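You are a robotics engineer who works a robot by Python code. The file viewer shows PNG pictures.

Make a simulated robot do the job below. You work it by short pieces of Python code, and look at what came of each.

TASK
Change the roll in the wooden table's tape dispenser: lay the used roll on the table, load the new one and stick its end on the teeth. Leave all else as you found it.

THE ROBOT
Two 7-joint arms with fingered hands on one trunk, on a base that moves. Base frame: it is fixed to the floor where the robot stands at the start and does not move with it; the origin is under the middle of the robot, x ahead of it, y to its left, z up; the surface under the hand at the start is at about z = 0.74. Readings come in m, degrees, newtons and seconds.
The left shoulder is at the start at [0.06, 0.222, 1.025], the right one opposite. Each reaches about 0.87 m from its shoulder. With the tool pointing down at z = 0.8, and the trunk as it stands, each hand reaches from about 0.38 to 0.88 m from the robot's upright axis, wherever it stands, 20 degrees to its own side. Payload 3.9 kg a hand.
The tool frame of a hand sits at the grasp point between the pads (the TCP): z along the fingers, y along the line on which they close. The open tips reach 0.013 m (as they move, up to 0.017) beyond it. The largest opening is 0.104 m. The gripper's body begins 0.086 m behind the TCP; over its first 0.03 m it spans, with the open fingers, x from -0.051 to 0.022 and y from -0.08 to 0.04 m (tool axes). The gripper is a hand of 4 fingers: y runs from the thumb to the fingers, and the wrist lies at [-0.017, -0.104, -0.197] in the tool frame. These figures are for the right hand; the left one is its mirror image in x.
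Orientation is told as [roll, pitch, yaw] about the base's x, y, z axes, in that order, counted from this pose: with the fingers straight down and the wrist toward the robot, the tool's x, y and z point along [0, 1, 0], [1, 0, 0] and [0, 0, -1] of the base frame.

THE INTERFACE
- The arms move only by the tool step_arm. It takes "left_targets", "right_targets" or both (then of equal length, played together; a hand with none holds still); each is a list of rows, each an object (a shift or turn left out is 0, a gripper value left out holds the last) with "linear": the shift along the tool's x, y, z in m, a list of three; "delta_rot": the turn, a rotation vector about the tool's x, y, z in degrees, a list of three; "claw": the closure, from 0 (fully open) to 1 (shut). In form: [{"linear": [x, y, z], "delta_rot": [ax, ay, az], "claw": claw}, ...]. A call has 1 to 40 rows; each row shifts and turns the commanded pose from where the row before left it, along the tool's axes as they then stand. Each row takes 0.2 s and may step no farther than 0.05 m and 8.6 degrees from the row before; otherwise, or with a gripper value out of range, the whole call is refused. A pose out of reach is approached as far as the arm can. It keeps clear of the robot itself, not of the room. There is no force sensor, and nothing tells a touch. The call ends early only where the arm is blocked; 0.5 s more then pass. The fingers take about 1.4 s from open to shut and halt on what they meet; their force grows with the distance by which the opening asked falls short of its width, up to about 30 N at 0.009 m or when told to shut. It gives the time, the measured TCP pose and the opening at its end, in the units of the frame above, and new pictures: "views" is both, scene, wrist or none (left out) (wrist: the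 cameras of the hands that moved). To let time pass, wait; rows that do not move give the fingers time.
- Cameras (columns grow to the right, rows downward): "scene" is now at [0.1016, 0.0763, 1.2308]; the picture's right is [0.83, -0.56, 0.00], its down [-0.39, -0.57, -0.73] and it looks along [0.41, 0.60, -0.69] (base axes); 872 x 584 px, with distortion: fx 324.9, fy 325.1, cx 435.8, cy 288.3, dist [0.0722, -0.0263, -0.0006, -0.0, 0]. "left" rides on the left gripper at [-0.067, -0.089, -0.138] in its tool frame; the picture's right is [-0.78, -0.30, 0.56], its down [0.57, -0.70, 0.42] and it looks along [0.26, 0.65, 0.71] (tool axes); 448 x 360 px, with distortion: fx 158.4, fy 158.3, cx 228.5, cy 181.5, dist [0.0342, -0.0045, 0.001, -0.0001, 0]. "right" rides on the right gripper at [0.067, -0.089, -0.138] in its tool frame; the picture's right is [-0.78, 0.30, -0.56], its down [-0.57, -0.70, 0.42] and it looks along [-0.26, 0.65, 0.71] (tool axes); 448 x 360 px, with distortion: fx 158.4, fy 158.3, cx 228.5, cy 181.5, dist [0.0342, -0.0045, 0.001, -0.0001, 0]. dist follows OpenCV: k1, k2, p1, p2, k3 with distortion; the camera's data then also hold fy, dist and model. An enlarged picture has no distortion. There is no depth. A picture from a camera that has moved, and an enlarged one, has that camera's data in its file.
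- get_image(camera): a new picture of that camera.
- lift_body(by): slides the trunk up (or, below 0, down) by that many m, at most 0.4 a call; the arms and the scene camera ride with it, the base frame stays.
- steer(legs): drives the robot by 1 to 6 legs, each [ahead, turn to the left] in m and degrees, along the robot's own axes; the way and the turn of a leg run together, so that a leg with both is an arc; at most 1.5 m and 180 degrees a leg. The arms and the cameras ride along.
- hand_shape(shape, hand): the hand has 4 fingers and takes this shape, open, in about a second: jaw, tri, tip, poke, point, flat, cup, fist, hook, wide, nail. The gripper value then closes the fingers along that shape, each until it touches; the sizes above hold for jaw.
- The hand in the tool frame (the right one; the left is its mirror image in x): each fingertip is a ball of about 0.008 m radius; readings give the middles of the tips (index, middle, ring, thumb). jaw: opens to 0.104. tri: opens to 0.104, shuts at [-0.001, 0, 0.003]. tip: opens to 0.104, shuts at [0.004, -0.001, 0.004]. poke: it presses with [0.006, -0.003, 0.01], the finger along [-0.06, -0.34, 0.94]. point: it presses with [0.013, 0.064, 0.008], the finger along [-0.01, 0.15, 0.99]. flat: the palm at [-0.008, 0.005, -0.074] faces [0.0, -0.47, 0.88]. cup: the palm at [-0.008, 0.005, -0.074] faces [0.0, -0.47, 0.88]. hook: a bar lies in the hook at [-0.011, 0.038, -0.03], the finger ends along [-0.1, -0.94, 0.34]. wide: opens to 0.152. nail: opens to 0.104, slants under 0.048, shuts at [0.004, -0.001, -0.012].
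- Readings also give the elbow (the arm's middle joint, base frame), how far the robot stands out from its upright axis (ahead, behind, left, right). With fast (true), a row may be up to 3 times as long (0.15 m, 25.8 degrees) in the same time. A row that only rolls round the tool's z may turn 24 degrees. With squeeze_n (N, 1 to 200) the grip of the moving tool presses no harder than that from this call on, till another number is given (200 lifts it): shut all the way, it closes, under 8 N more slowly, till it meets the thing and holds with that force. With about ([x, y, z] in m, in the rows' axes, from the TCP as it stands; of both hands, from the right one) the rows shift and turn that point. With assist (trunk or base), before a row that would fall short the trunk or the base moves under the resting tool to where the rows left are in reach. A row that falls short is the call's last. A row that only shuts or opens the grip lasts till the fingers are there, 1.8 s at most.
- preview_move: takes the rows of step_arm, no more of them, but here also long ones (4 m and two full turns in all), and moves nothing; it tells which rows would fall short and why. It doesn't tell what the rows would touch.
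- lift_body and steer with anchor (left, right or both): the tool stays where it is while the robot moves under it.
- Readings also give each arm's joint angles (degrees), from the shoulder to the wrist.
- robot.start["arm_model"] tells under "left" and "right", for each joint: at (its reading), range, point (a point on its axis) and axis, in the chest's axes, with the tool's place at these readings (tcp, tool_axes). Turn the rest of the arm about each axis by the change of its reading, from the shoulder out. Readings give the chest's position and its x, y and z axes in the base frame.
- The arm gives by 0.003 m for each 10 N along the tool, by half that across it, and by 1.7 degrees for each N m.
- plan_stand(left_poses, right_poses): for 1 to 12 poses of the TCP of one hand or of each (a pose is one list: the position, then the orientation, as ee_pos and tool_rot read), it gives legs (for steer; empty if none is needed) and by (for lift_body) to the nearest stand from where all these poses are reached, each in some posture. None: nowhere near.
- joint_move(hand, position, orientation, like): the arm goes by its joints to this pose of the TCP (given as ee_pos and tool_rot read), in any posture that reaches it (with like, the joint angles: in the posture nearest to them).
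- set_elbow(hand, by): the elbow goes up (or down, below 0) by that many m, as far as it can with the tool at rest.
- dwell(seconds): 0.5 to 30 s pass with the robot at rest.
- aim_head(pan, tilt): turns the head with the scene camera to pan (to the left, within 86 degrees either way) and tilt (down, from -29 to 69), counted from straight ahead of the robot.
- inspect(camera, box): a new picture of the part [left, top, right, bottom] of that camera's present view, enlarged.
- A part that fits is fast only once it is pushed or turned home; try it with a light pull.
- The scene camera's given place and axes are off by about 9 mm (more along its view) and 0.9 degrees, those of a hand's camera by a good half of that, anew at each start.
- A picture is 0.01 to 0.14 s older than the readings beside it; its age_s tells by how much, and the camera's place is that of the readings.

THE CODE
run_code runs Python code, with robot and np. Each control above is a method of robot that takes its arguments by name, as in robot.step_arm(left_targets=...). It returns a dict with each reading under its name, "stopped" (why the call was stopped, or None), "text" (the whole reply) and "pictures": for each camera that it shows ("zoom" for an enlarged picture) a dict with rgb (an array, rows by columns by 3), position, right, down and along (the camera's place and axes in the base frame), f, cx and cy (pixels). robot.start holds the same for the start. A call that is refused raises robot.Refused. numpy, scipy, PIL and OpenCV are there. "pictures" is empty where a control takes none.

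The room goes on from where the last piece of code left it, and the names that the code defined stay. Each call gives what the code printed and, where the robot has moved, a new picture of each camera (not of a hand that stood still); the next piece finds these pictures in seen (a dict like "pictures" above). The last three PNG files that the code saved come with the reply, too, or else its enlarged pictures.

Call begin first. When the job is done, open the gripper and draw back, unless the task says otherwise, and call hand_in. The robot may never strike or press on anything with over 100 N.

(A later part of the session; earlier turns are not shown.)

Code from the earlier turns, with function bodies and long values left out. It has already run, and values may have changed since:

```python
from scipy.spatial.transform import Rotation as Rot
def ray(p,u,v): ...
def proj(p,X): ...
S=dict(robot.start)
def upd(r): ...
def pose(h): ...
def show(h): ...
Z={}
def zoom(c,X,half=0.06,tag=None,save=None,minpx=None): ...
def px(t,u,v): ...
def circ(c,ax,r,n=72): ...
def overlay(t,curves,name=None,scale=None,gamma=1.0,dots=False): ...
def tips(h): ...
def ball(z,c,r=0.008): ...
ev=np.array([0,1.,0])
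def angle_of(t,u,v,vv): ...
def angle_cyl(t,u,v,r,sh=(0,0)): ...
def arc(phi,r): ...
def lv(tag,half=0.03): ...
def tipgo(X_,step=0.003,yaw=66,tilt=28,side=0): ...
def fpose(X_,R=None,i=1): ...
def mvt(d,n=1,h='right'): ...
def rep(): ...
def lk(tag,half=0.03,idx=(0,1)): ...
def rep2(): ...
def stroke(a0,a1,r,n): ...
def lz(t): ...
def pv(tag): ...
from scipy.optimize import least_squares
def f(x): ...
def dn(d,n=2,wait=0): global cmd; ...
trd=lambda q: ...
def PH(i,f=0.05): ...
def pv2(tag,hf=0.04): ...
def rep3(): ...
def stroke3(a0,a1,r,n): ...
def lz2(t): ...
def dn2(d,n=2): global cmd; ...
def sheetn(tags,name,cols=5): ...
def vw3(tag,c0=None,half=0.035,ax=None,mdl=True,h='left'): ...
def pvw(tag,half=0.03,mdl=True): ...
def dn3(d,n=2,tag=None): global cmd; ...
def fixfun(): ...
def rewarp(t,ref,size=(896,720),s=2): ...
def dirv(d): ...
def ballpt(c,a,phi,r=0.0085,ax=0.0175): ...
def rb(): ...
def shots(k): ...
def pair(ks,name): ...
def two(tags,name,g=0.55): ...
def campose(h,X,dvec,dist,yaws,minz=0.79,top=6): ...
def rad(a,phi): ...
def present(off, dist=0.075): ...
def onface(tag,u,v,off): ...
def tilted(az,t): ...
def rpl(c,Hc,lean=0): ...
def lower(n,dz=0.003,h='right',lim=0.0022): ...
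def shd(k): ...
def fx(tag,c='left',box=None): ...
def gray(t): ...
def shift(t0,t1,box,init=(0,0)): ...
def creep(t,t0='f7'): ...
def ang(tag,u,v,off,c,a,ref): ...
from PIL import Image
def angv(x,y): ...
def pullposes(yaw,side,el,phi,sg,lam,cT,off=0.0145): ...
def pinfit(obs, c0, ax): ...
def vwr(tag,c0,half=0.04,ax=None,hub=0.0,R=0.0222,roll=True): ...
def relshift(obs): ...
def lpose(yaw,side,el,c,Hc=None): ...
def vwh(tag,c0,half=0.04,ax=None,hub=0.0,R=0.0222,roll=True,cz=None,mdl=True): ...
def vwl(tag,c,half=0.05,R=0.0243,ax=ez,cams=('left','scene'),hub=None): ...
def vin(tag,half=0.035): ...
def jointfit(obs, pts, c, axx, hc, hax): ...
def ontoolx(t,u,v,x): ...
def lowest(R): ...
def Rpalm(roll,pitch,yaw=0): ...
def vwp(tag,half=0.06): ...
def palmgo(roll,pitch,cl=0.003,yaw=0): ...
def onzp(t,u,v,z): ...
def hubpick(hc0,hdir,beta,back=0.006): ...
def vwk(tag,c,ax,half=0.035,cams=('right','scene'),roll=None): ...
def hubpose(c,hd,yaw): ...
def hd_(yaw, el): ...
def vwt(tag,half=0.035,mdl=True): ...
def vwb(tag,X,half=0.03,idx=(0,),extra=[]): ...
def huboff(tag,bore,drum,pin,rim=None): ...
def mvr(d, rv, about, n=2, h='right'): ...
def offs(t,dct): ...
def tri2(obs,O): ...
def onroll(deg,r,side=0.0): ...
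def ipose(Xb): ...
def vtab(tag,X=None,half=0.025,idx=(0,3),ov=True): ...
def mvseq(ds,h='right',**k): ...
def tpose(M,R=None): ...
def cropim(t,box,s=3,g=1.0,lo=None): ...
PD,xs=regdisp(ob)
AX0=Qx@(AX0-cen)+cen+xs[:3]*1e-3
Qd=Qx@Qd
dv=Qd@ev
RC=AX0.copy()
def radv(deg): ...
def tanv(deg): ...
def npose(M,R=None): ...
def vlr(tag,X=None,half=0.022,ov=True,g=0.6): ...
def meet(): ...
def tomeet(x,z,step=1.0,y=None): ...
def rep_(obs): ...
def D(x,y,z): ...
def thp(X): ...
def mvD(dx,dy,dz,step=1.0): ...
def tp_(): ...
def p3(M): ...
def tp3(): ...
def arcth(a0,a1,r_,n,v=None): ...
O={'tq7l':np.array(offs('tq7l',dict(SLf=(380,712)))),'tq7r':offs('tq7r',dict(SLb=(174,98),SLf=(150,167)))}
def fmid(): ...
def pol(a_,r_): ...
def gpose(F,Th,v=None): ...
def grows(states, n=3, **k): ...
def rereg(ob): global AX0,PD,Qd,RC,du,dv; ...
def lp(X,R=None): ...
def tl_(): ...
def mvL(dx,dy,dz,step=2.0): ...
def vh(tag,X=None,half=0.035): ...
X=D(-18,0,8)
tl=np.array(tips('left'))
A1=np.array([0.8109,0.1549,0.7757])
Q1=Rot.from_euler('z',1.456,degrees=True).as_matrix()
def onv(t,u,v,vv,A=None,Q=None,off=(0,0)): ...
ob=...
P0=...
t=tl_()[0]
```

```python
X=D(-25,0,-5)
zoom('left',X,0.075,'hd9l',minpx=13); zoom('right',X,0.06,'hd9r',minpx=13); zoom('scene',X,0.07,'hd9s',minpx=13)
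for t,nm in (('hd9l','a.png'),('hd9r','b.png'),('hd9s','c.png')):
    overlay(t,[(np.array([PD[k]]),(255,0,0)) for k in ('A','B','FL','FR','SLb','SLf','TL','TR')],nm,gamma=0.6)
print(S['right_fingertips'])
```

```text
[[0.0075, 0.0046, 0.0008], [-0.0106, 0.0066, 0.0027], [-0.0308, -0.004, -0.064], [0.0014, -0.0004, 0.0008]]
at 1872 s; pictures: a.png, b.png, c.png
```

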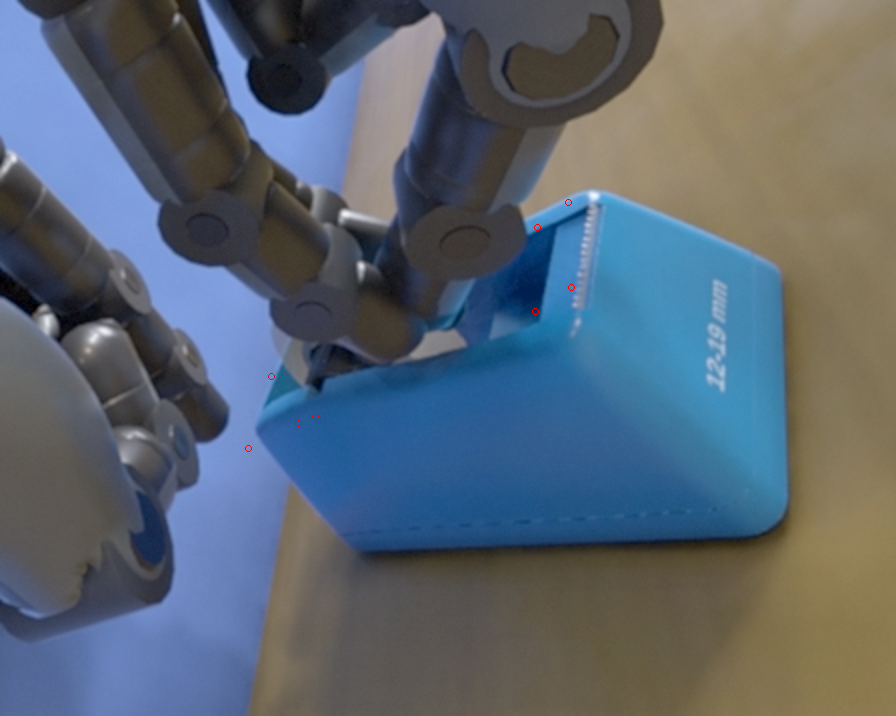

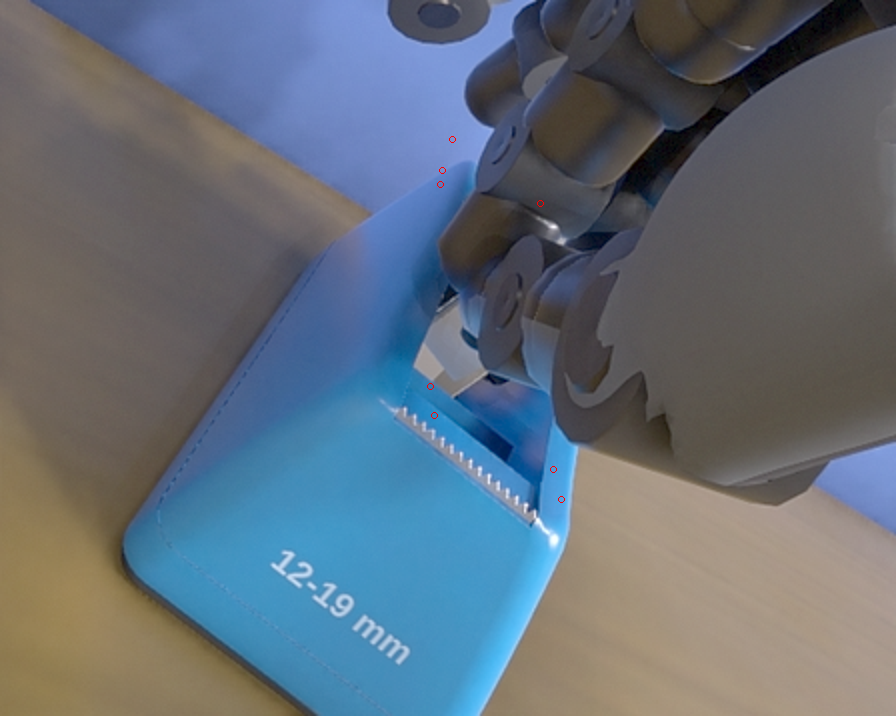

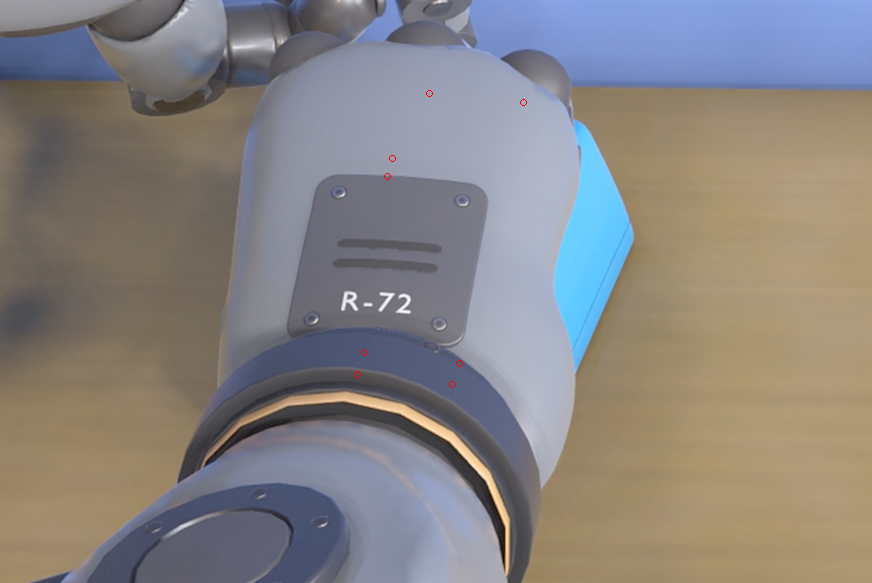

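```python
ob=[('hd8l','SLf',(501,388)),('hd8l','A',(396,415)),('hd9l','TL',(577,305)),('hd9l','TR',(593,207)),('hd9l','FR',(556,229)),('hd9r','TL',(401,409)),('hd9r','TR',(537,513)),('hd9r','FR',(538,489))]
rereg(ob)
for t in ('hd8l','hd9l','hd9r'): offs(t,{k:uv for tt,k,uv in ob if tt==t})
tp3(); tl_(); show('right')
```

```text
disp shift [-2.07 -6.31 -0.89 -9.83] rms 1.97
[0.7981 0.1407 0.7757] -16.7
hd8l [[-1.5, 2.6], [0.0, 0.0]]
hd9l [[2.2, 1.3], [2.0, 1.7], [-0.2, 2.0]]
hd9r [[-6.3, 3.1], [-2.4, 4.0], [-1.6, 4.9]]
idx [-33.8   9.7  20.9] mid [-27.3  -7.4  20.6] thumb [-36.6   2.8  18.1] r [39.8 34.2 40.8]
L idx [30.1 20.1 23.5] thumb [ 5.8 33.5 57.2]
right pos [0.7636 0.1525 0.7947] rpy [ -0.4 -34.6  -4.3] gap 0.0005 q [54.2, 19.6, -85.4, 83.3, -16.7, -79.2, 105.7] elbow [ 0.4625 -0.1715  0.9606] t 1872.1
at 1872 s; pictures: none, as the robot has not moved
```

```python
P0=np.mean(np.array(tips('right'))[[0,1,3]],axis=0)
mvL(0,0,8,4)
mvr([0.002,0.003,0],[0,0,15],P0,12); show('right'); print(S['right_fingertips'])
X=D(-25,0,-5)
zoom('left',X,0.065,'he0l',minpx=13); zoom('right',X,0.055,'he0r',minpx=13); zoom('scene',X,0.07,'he0s',minpx=13)
for t,nm in (('he0l','a.png'),('he0r','b.png'),('he0s','c.png')):
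    overlay(t,[(np.array([PD[k]]),(255,0,0)) for k in ('A','B','FL','FR','SLb','SLf','TL','TR')],nm,gamma=0.6)
```

```text
right pos [0.7646 0.155  0.7969] rpy [ -0.8 -34.7  10.6] gap 0.0003 q [55.5, 28.6, -87.8, 88.8, -20.0, -63.2, 105.4] elbow [ 0.4656 -0.216   0.9855] t 1876.0
[[0.0074, 0.0044, 0.0019], [-0.0111, 0.004, 0.002], [-0.0308, -0.004, -0.064], [0.0014, -0.0004, 0.0008]]
at 1876 s; pictures: scene, right, left, a.png, b.png, c.png
```

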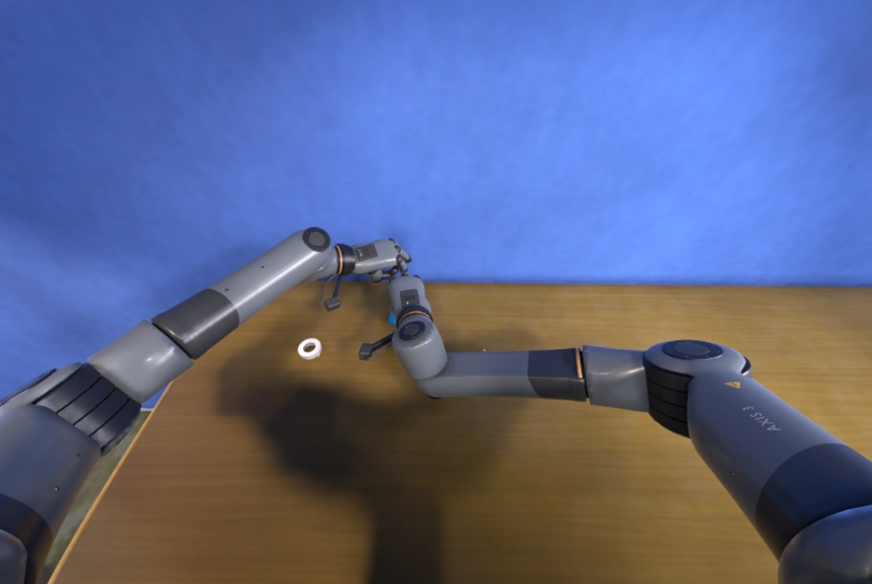

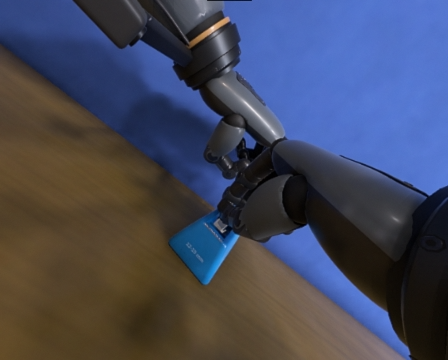

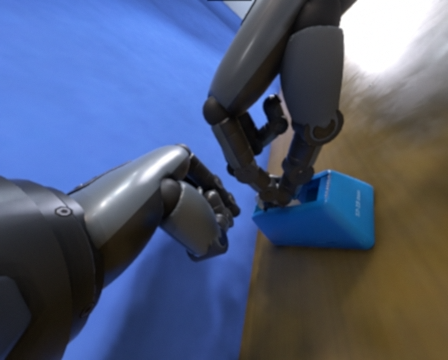

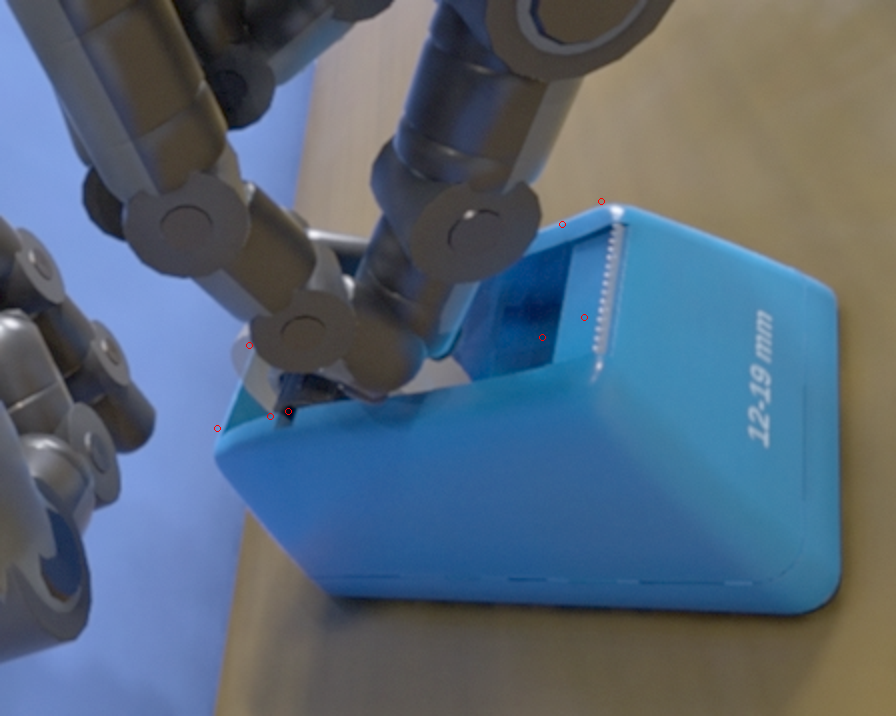

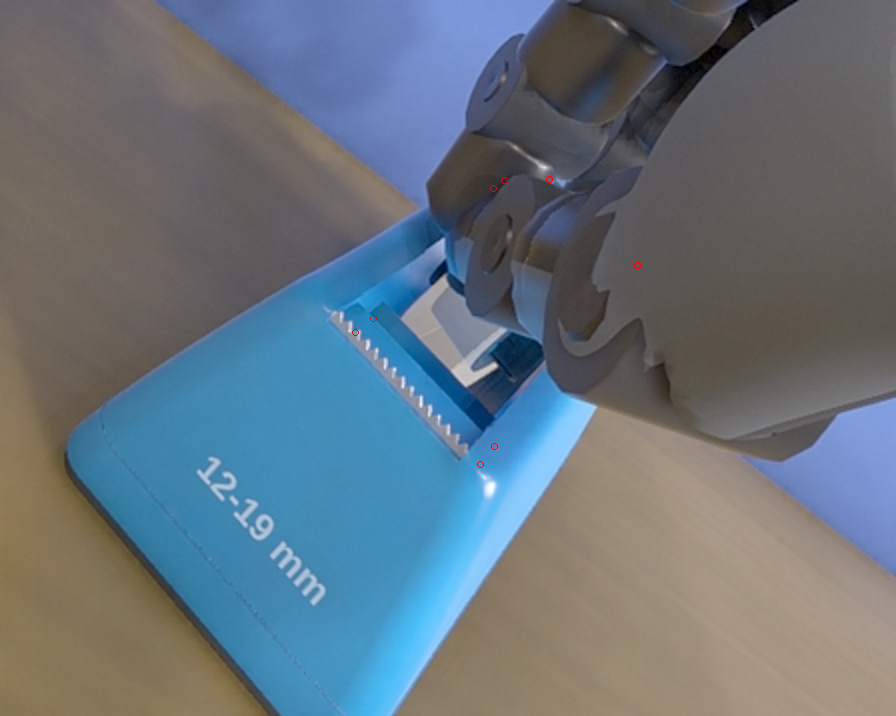

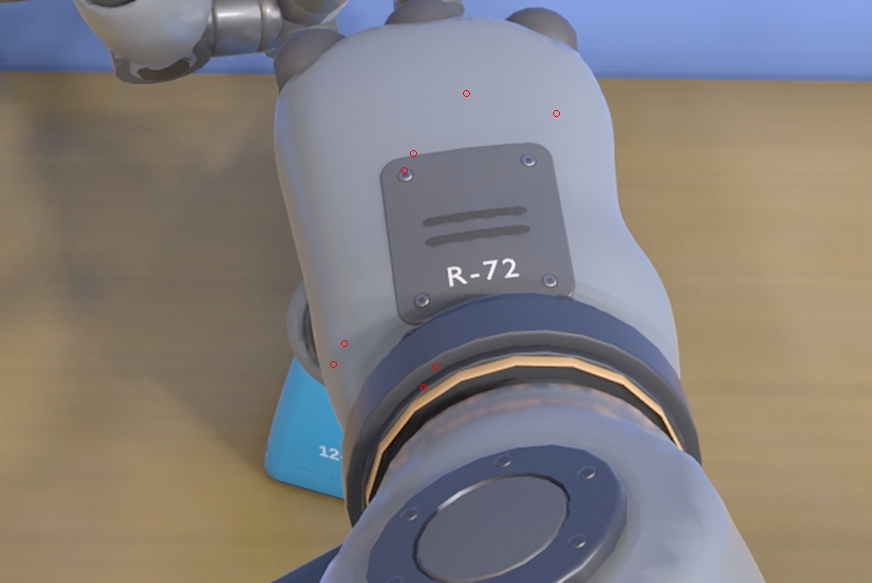

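```python
LOC={k:Qd.T@(q-AX0) for k,q in PD.items() if k not in('crumb','ring')}
def fit6(ob):
    tags=sorted({o[0] for o in ob})
    def f(x):
        Q=Qd@Rot.from_rotvec(np.radians(x[3:6])).as_matrix(); r=[]
        for t,n,uv in ob:
            z,u,v=px(t,*uv); i=tags.index(t); r+=list(proj(z,AX0+x[:3]*1e-3+x[6+3*i:9+3*i]*1e-3+Q@LOC[n])[0]-[u,v])
        return np.r_[r,x[6:]/0.8]
    s=least_squares(f,np.zeros(6+3*len(tags)),loss='soft_l1'); print('shift',s.x[:3].round(1),'rot',s.x[3:6].round(1),'rms',np.sqrt(np.mean(s.fun**2)).round(2),s.x[6:].round(1)); return s.x
ob=[('he0l','A',(224,431)),('he0l','SLf',(293,420)),('he0l','TL',(598,350)),('he0l','TR',(613,228)),('he0l','FR',(570,245)),('he0r','TL',(339,314)),('he0r','TR',(466,447)),('he0r','FR',(483,429)),('he0r','FL',(358,303))]
fit6(ob)
upd(robot.dwell(seconds=2.0))
zoom('left',X,0.065,'he1l',minpx=13)
zoom('right',D(-32,0,8),0.02,'he1r',minpx=13); zoom('left',D(-20,0,12),0.025,'he2l',minpx=13)
two(['he0l','he1l','he1r','he2l'],'a.png',0.5)
```

```text
shift [-0.   0.3  0.1] rot [-2.2 -1.1 -2.5] rms 0.87 [ 0.1  0.2 -1.4 -0.1 -0.2  1.4]
at 1878 s; pictures: scene, a.png
```

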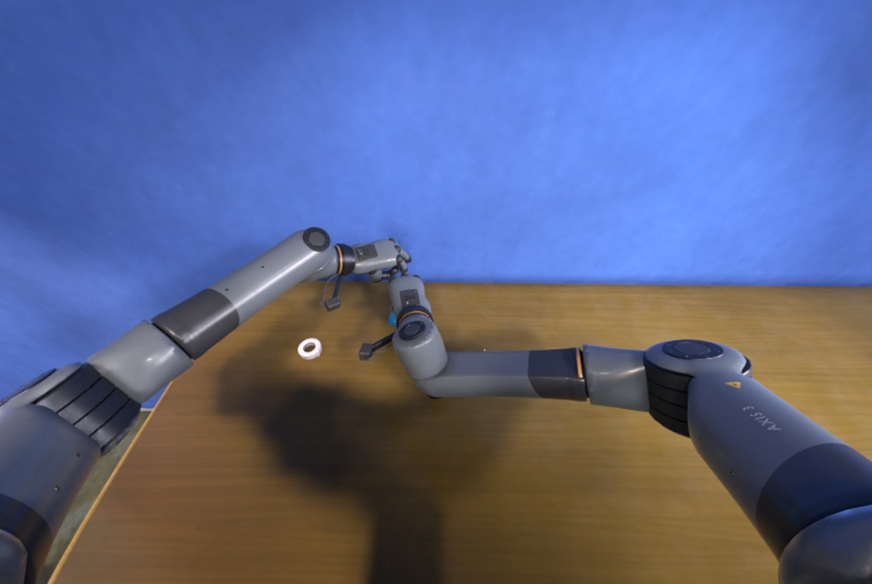

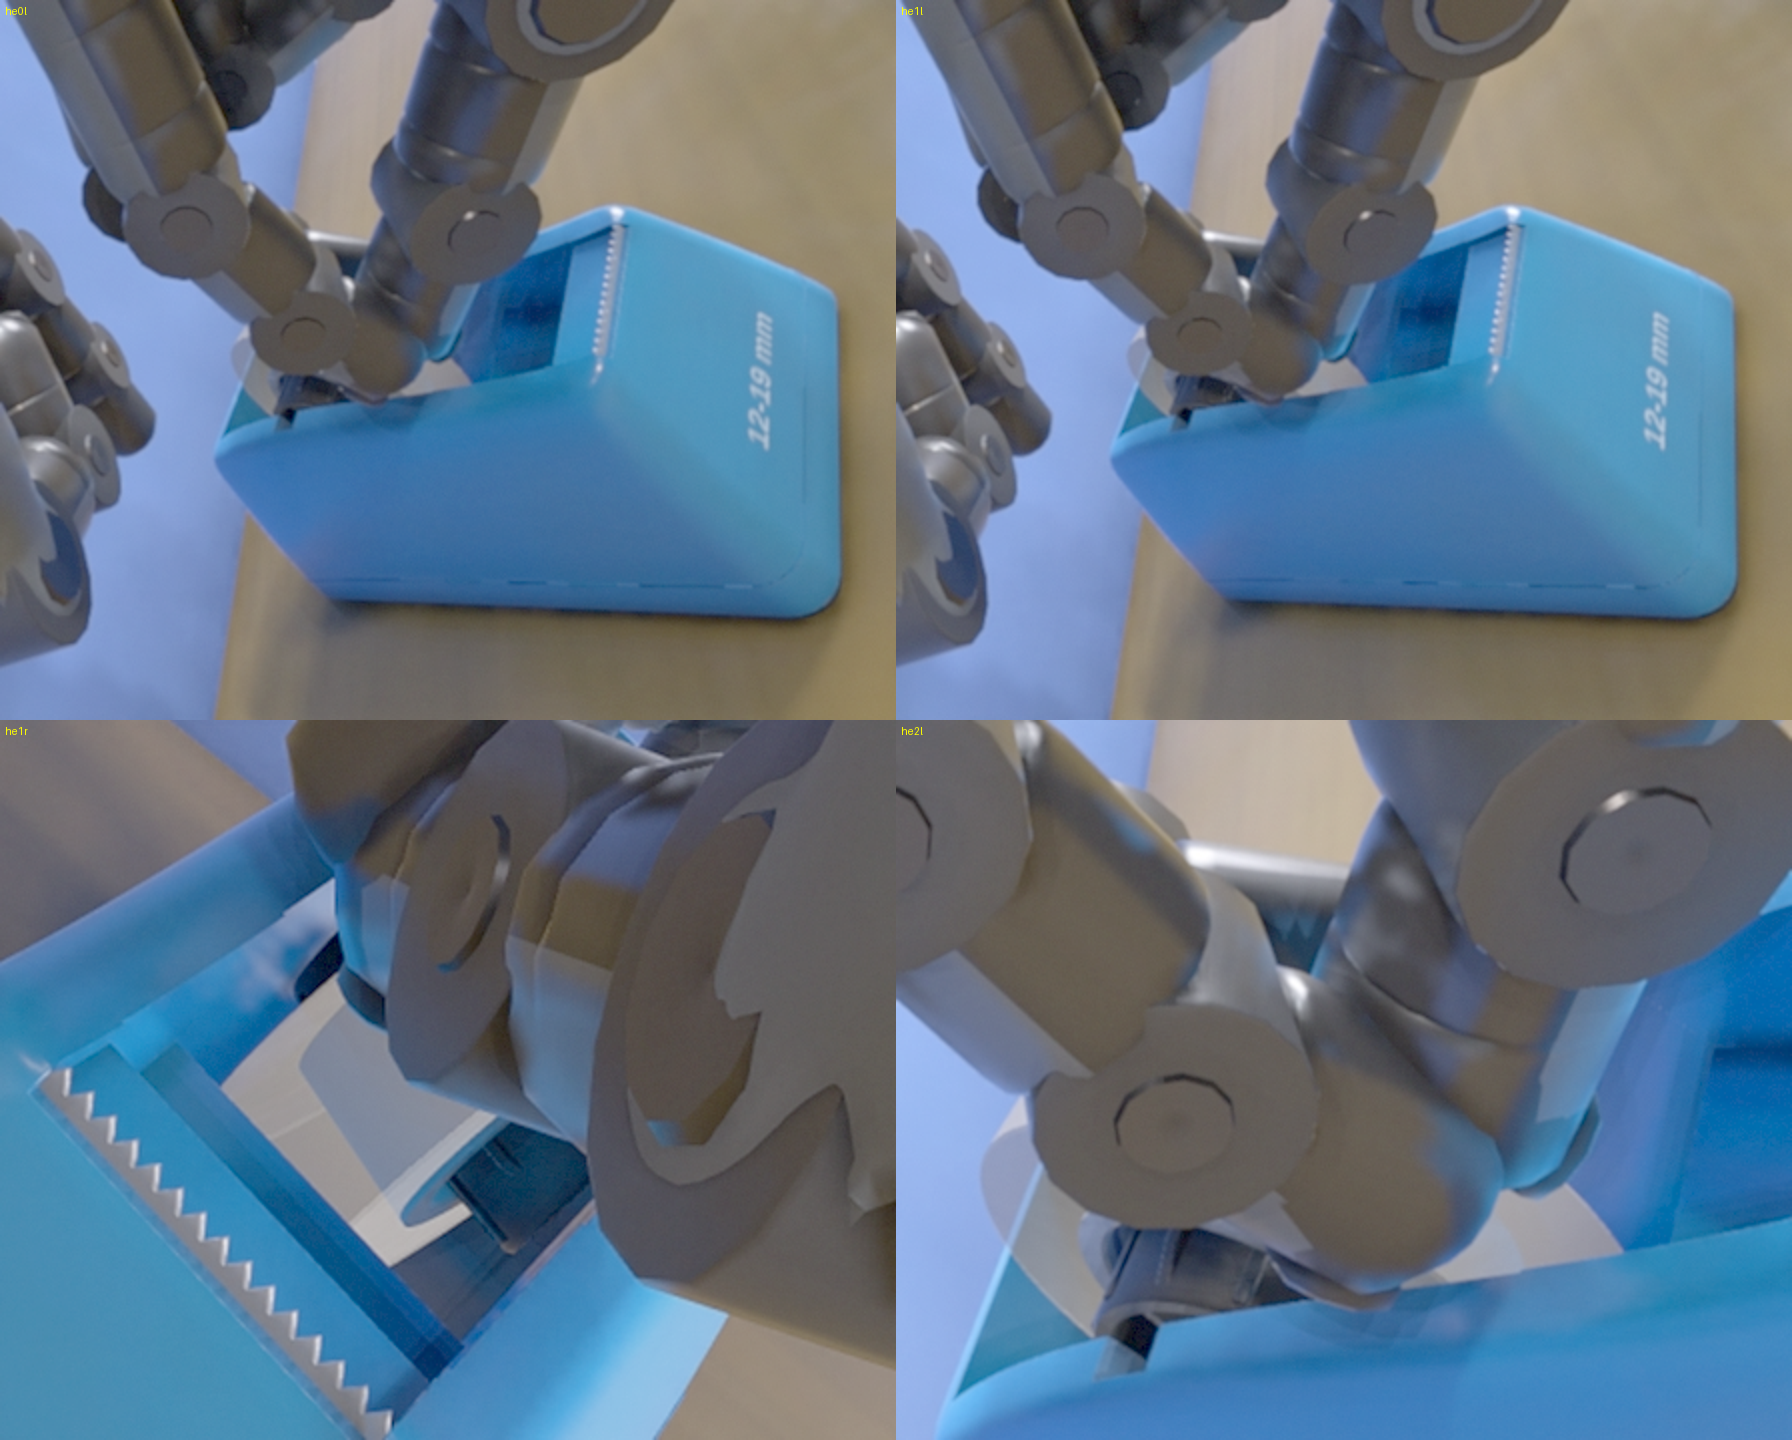

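```python
p,R=pose('right')
upd(robot.step_arm(right_targets=[{'linear':list(map(float,R.T@np.array([-0.001,0,0.0008]))),'claw':0.93}]*2)); upd(robot.dwell(seconds=0.6)); print(S['right_fingertips'])
zoom('left',D(-20,0,12),0.03,'he3l',minpx=13)
mvseq([np.array([-0.0008,0,0.002])]*6+[np.array([-0.001,0,0.006])]*4); show('right')
zoom('left',D(-20,0,12),0.04,'he4l',minpx=13); zoom('right',D(-20,0,12),0.035,'he4r',minpx=13)
two(['he3l','he4l','he4r'],'a.png',0.6)
```

```text
[[0.0079, 0.0056, 0.0022], [-0.0116, 0.0083, 0.0018], [-0.0308, -0.004, -0.064], [0.001, -0.0049, 0.0007]]
right pos [0.7551 0.1539 0.8328] rpy [ -0.6 -34.7  10.6] gap 0.0098 q [57.1, 31.3, -85.9, 96.2, -16.6, -66.9, 101.6] elbow [ 0.4725 -0.2246  0.9989] t 1881.7
at 1882 s; pictures: scene, right, a.png
```

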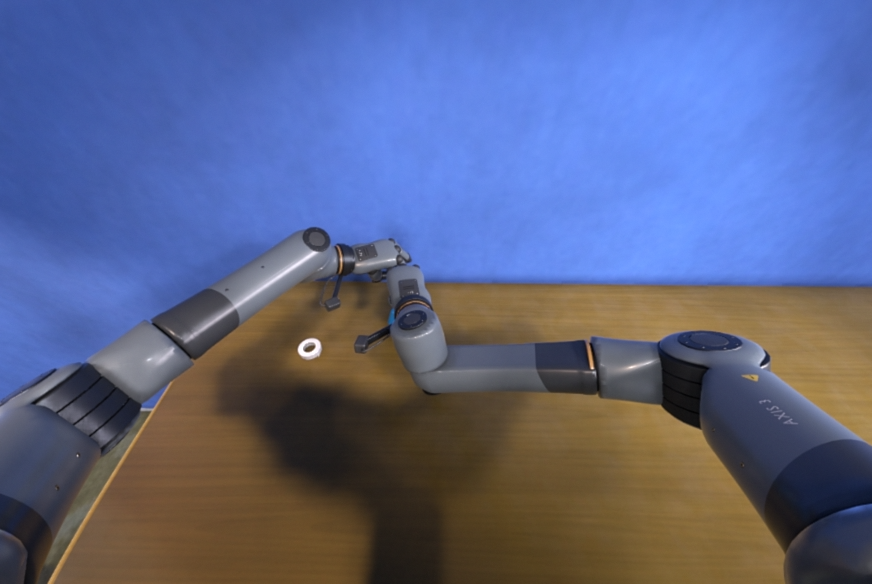

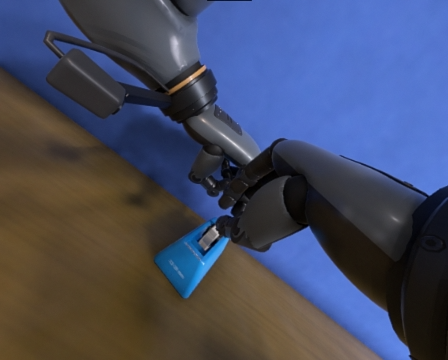

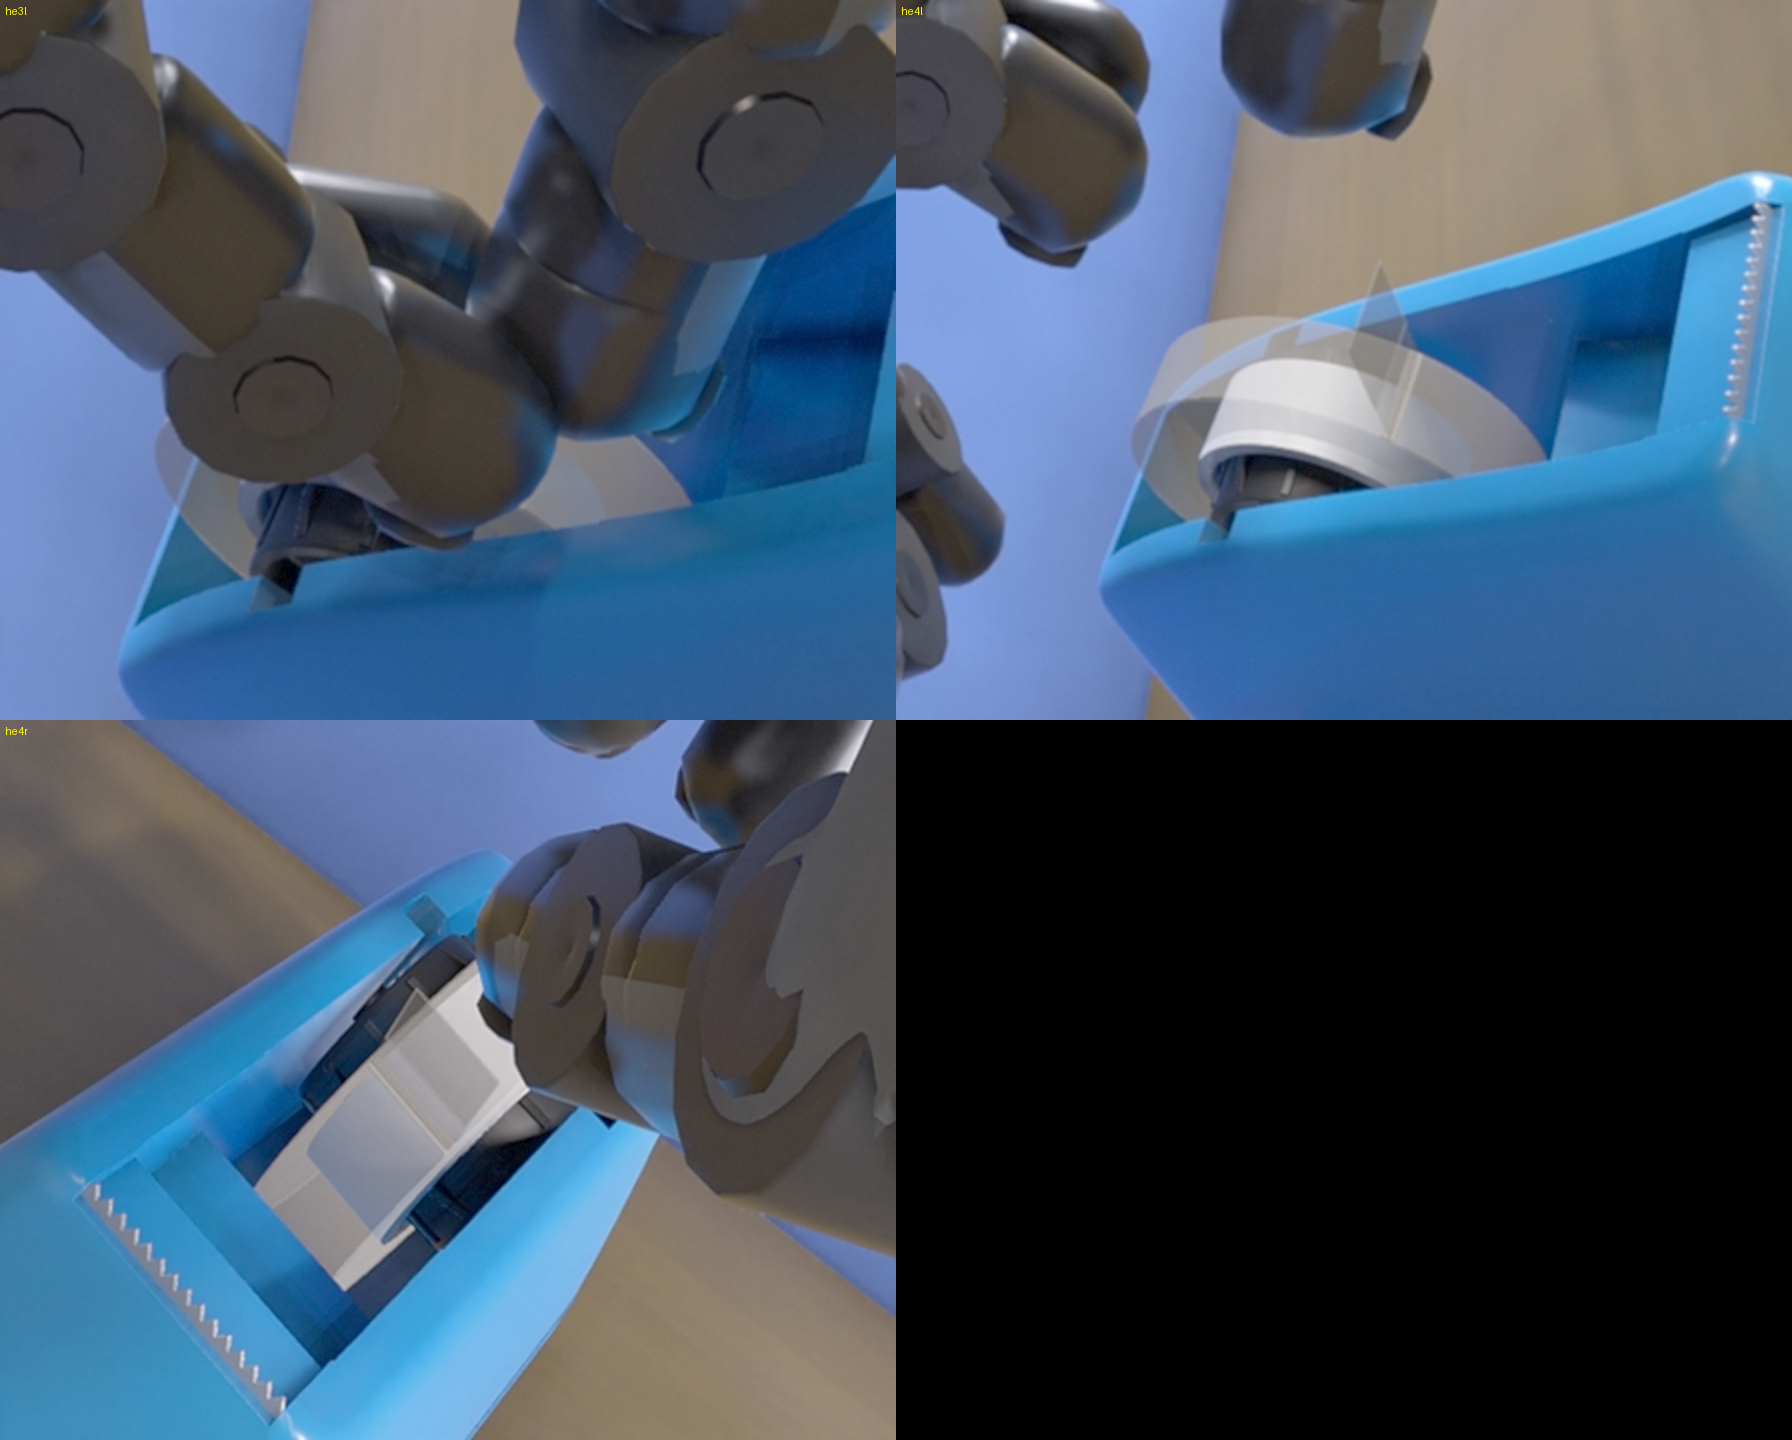

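```python
for cn in ('scene','left','right'):
    r=robot.get_image(camera=cn); im=r['pictures'][cn]['rgb']
    Image.fromarray((255*(im/255.)**0.7).astype(np.uint8)).resize((im.shape[1]*2,im.shape[0]*2),Image.BICUBIC).save(cn+'.png')
show('left');show('right'); tl_(); tp3()
```

```text
left pos [0.8352 0.1545 0.8117] rpy [ 19.2 -30.6 -76.8] gap 0.0 q [43.4, 41.9, -42.0, 78.4, 110.4, -34.5, -74.3] elbow [0.4224 0.4569 0.9827] t 1881.7
right pos [0.7551 0.1539 0.8328] rpy [ -0.6 -34.7  10.6] gap 0.0098 q [57.1, 31.3, -85.9, 96.2, -16.6, -66.9, 101.6] elbow [ 0.4725 -0.2246  0.9989] t 1881.7
L idx [27.9 19.  31.4] thumb [ 3.5 32.5 65.1]
idx [-38.1  12.4  59.8] mid [-29.8  -4.4  60.2] thumb [-53.5  -4.7  48.4] r [70.9 67.2 72.2]
at 1882 s; pictures: scene.png, left.png, right.png
```

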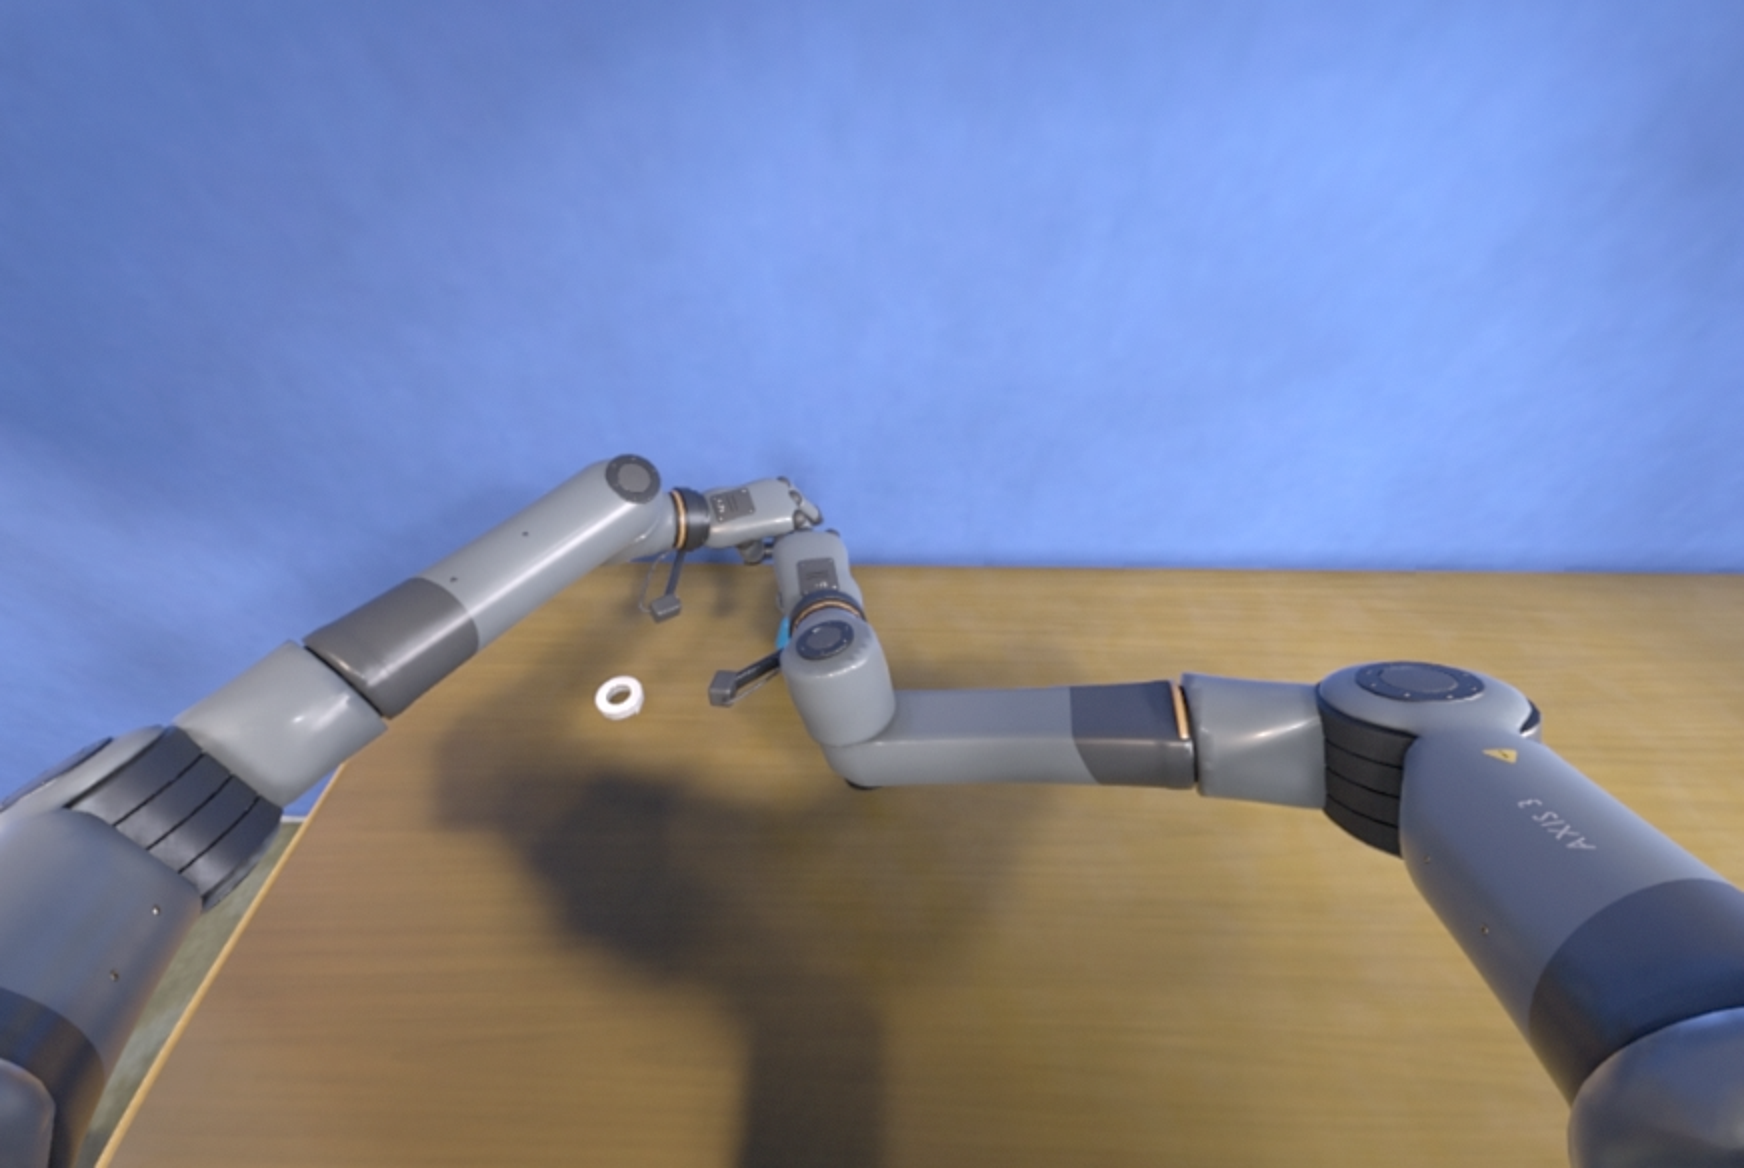

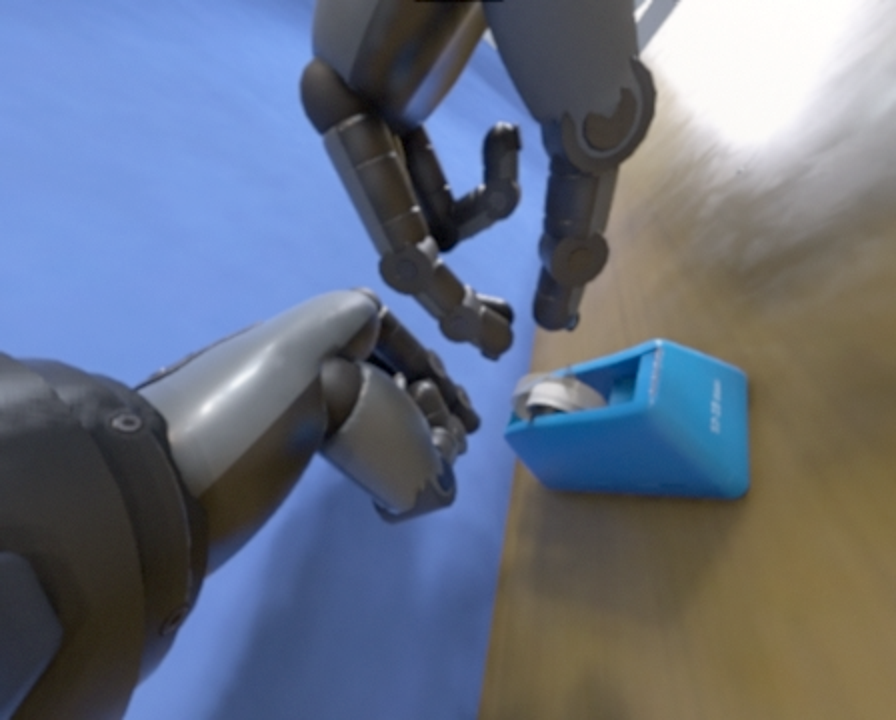

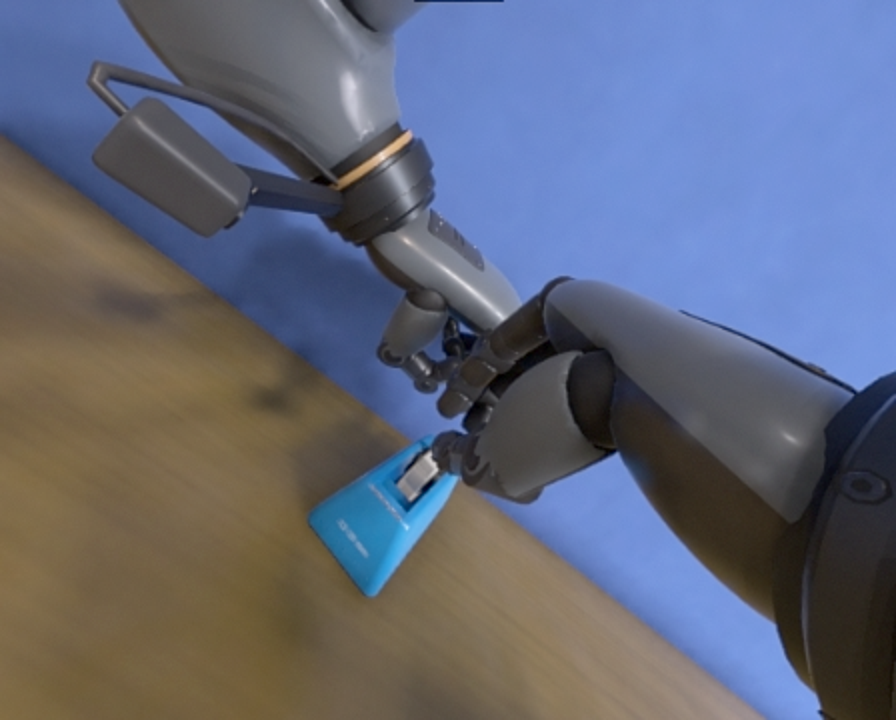

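```python
zl=zoom('left',D(-20,0,5),0.05,'n1l',minpx=13); zr=zoom('right',D(-20,0,5),0.05,'n1r',minpx=13)
ks=['A','B','FL','FR','SLb','SLf','SRb','SRf','TL','TR']
overlay(zl,[(np.array([PD[k]]),(255,0,0)) for k in ks],'a.png',gamma=0.6)
overlay(zr,[(np.array([PD[k]]),(255,0,0)) for k in ks],'b.png',gamma=0.6)
```

```text
at 1882 s; pictures: a.png, b.png
```

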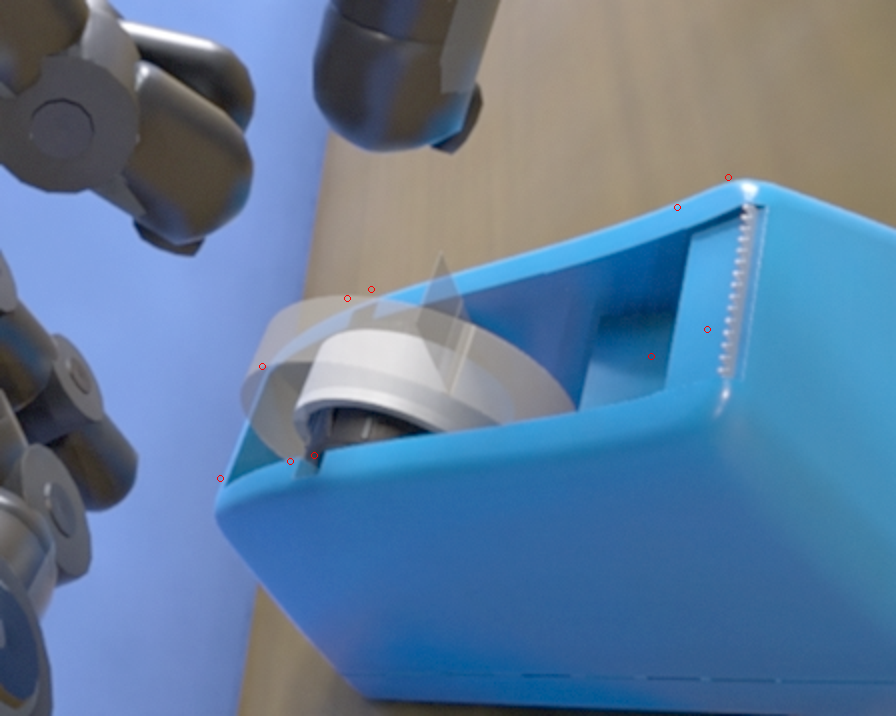

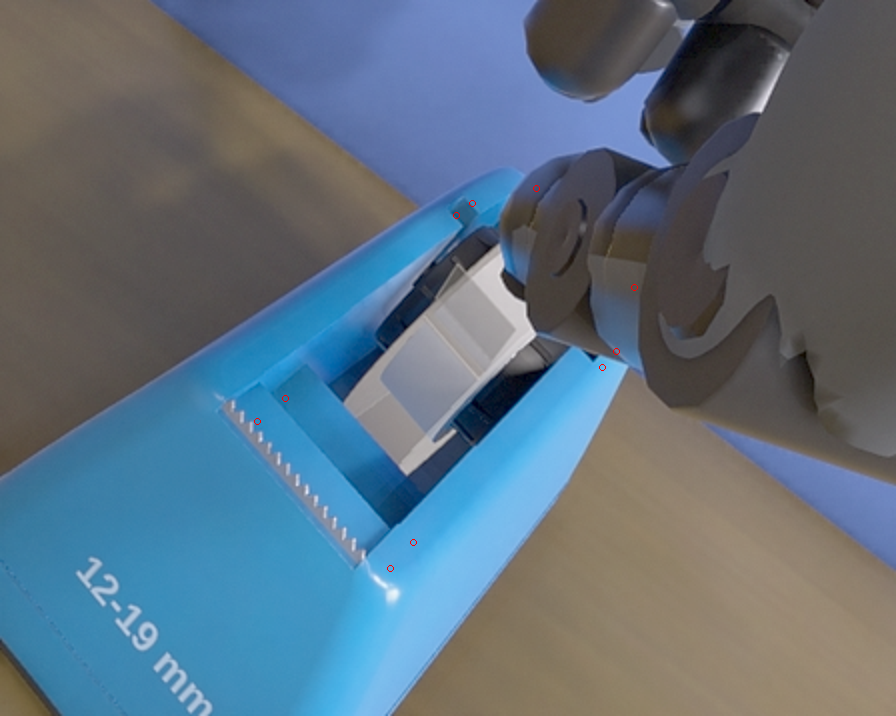

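```python
ob=[('n1l','TR',(749,206)),('n1l','TL',(723,375)),('n1l','FR',(692,234)),('n1l','A',(228,484)),('n1l','SLf',(321,453)),
    ('n1r','TL',(232,404)),('n1r','TR',(363,557)),('n1r','FL',(260,383)),('n1r','FR',(390,527)),('n1r','SLb',(463,198)),('n1r','SLf',(451,208))]
rereg(ob)
O['n1l']=offs('n1l',{n:uv for t,n,uv in ob if t=='n1l'}); O['n1r']=offs('n1r',{n:uv for t,n,uv in ob if t=='n1r'})
rep_({'tipL':[('n1l',414,340),('n1r',458,263)],'tipR':[('n1l',441,253),('n1r',517,328)],'rootL':[('n1l',448,392),('n1r',425,317)],'rootR':[('n1l',468,320),('n1r',478,378)]})
for z,nm in ((zl,'a.png'),(zr,'b.png')):
    overlay(z,[(np.array([PD[k]]),(255,0,0)) for k in ks]+[(circ(RC+s*0.006*dv,dv,0.0243),(255,0,0)) for s in (-1,1)],nm,gamma=0.6)
```

```text
disp shift [ 0.42  1.28 -1.18 -2.35] rms 2.82
[0.7978 0.142  0.7757] -19.0
n1l [[7.4, 4.0], [9.2, 8.0], [5.1, 3.9], [3.7, 2.9], [4.6, -5.1]]
n1r [[-1.6, 3.2], [-0.0, 4.8], [-2.5, 2.5], [0.4, 1.4], [-2.1, -0.3], [0.4, -0.5]]
tipL [-28.5   6.4  21.1] r 35.4 ang -53.5 [0.5 0.5]
tipR [-31.4  -5.3  22.9] r 38.9 ang -53.9 [0.2 0.2]
rootL [-22.2   5.5   9.1] r 24.0 ang -67.8 [0.2 0.2]
rootR [-23.3  -5.6   9.8] r 25.3 ang -67.2 [0.5 0.5]
at 1882 s; pictures: a.png, b.png
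```

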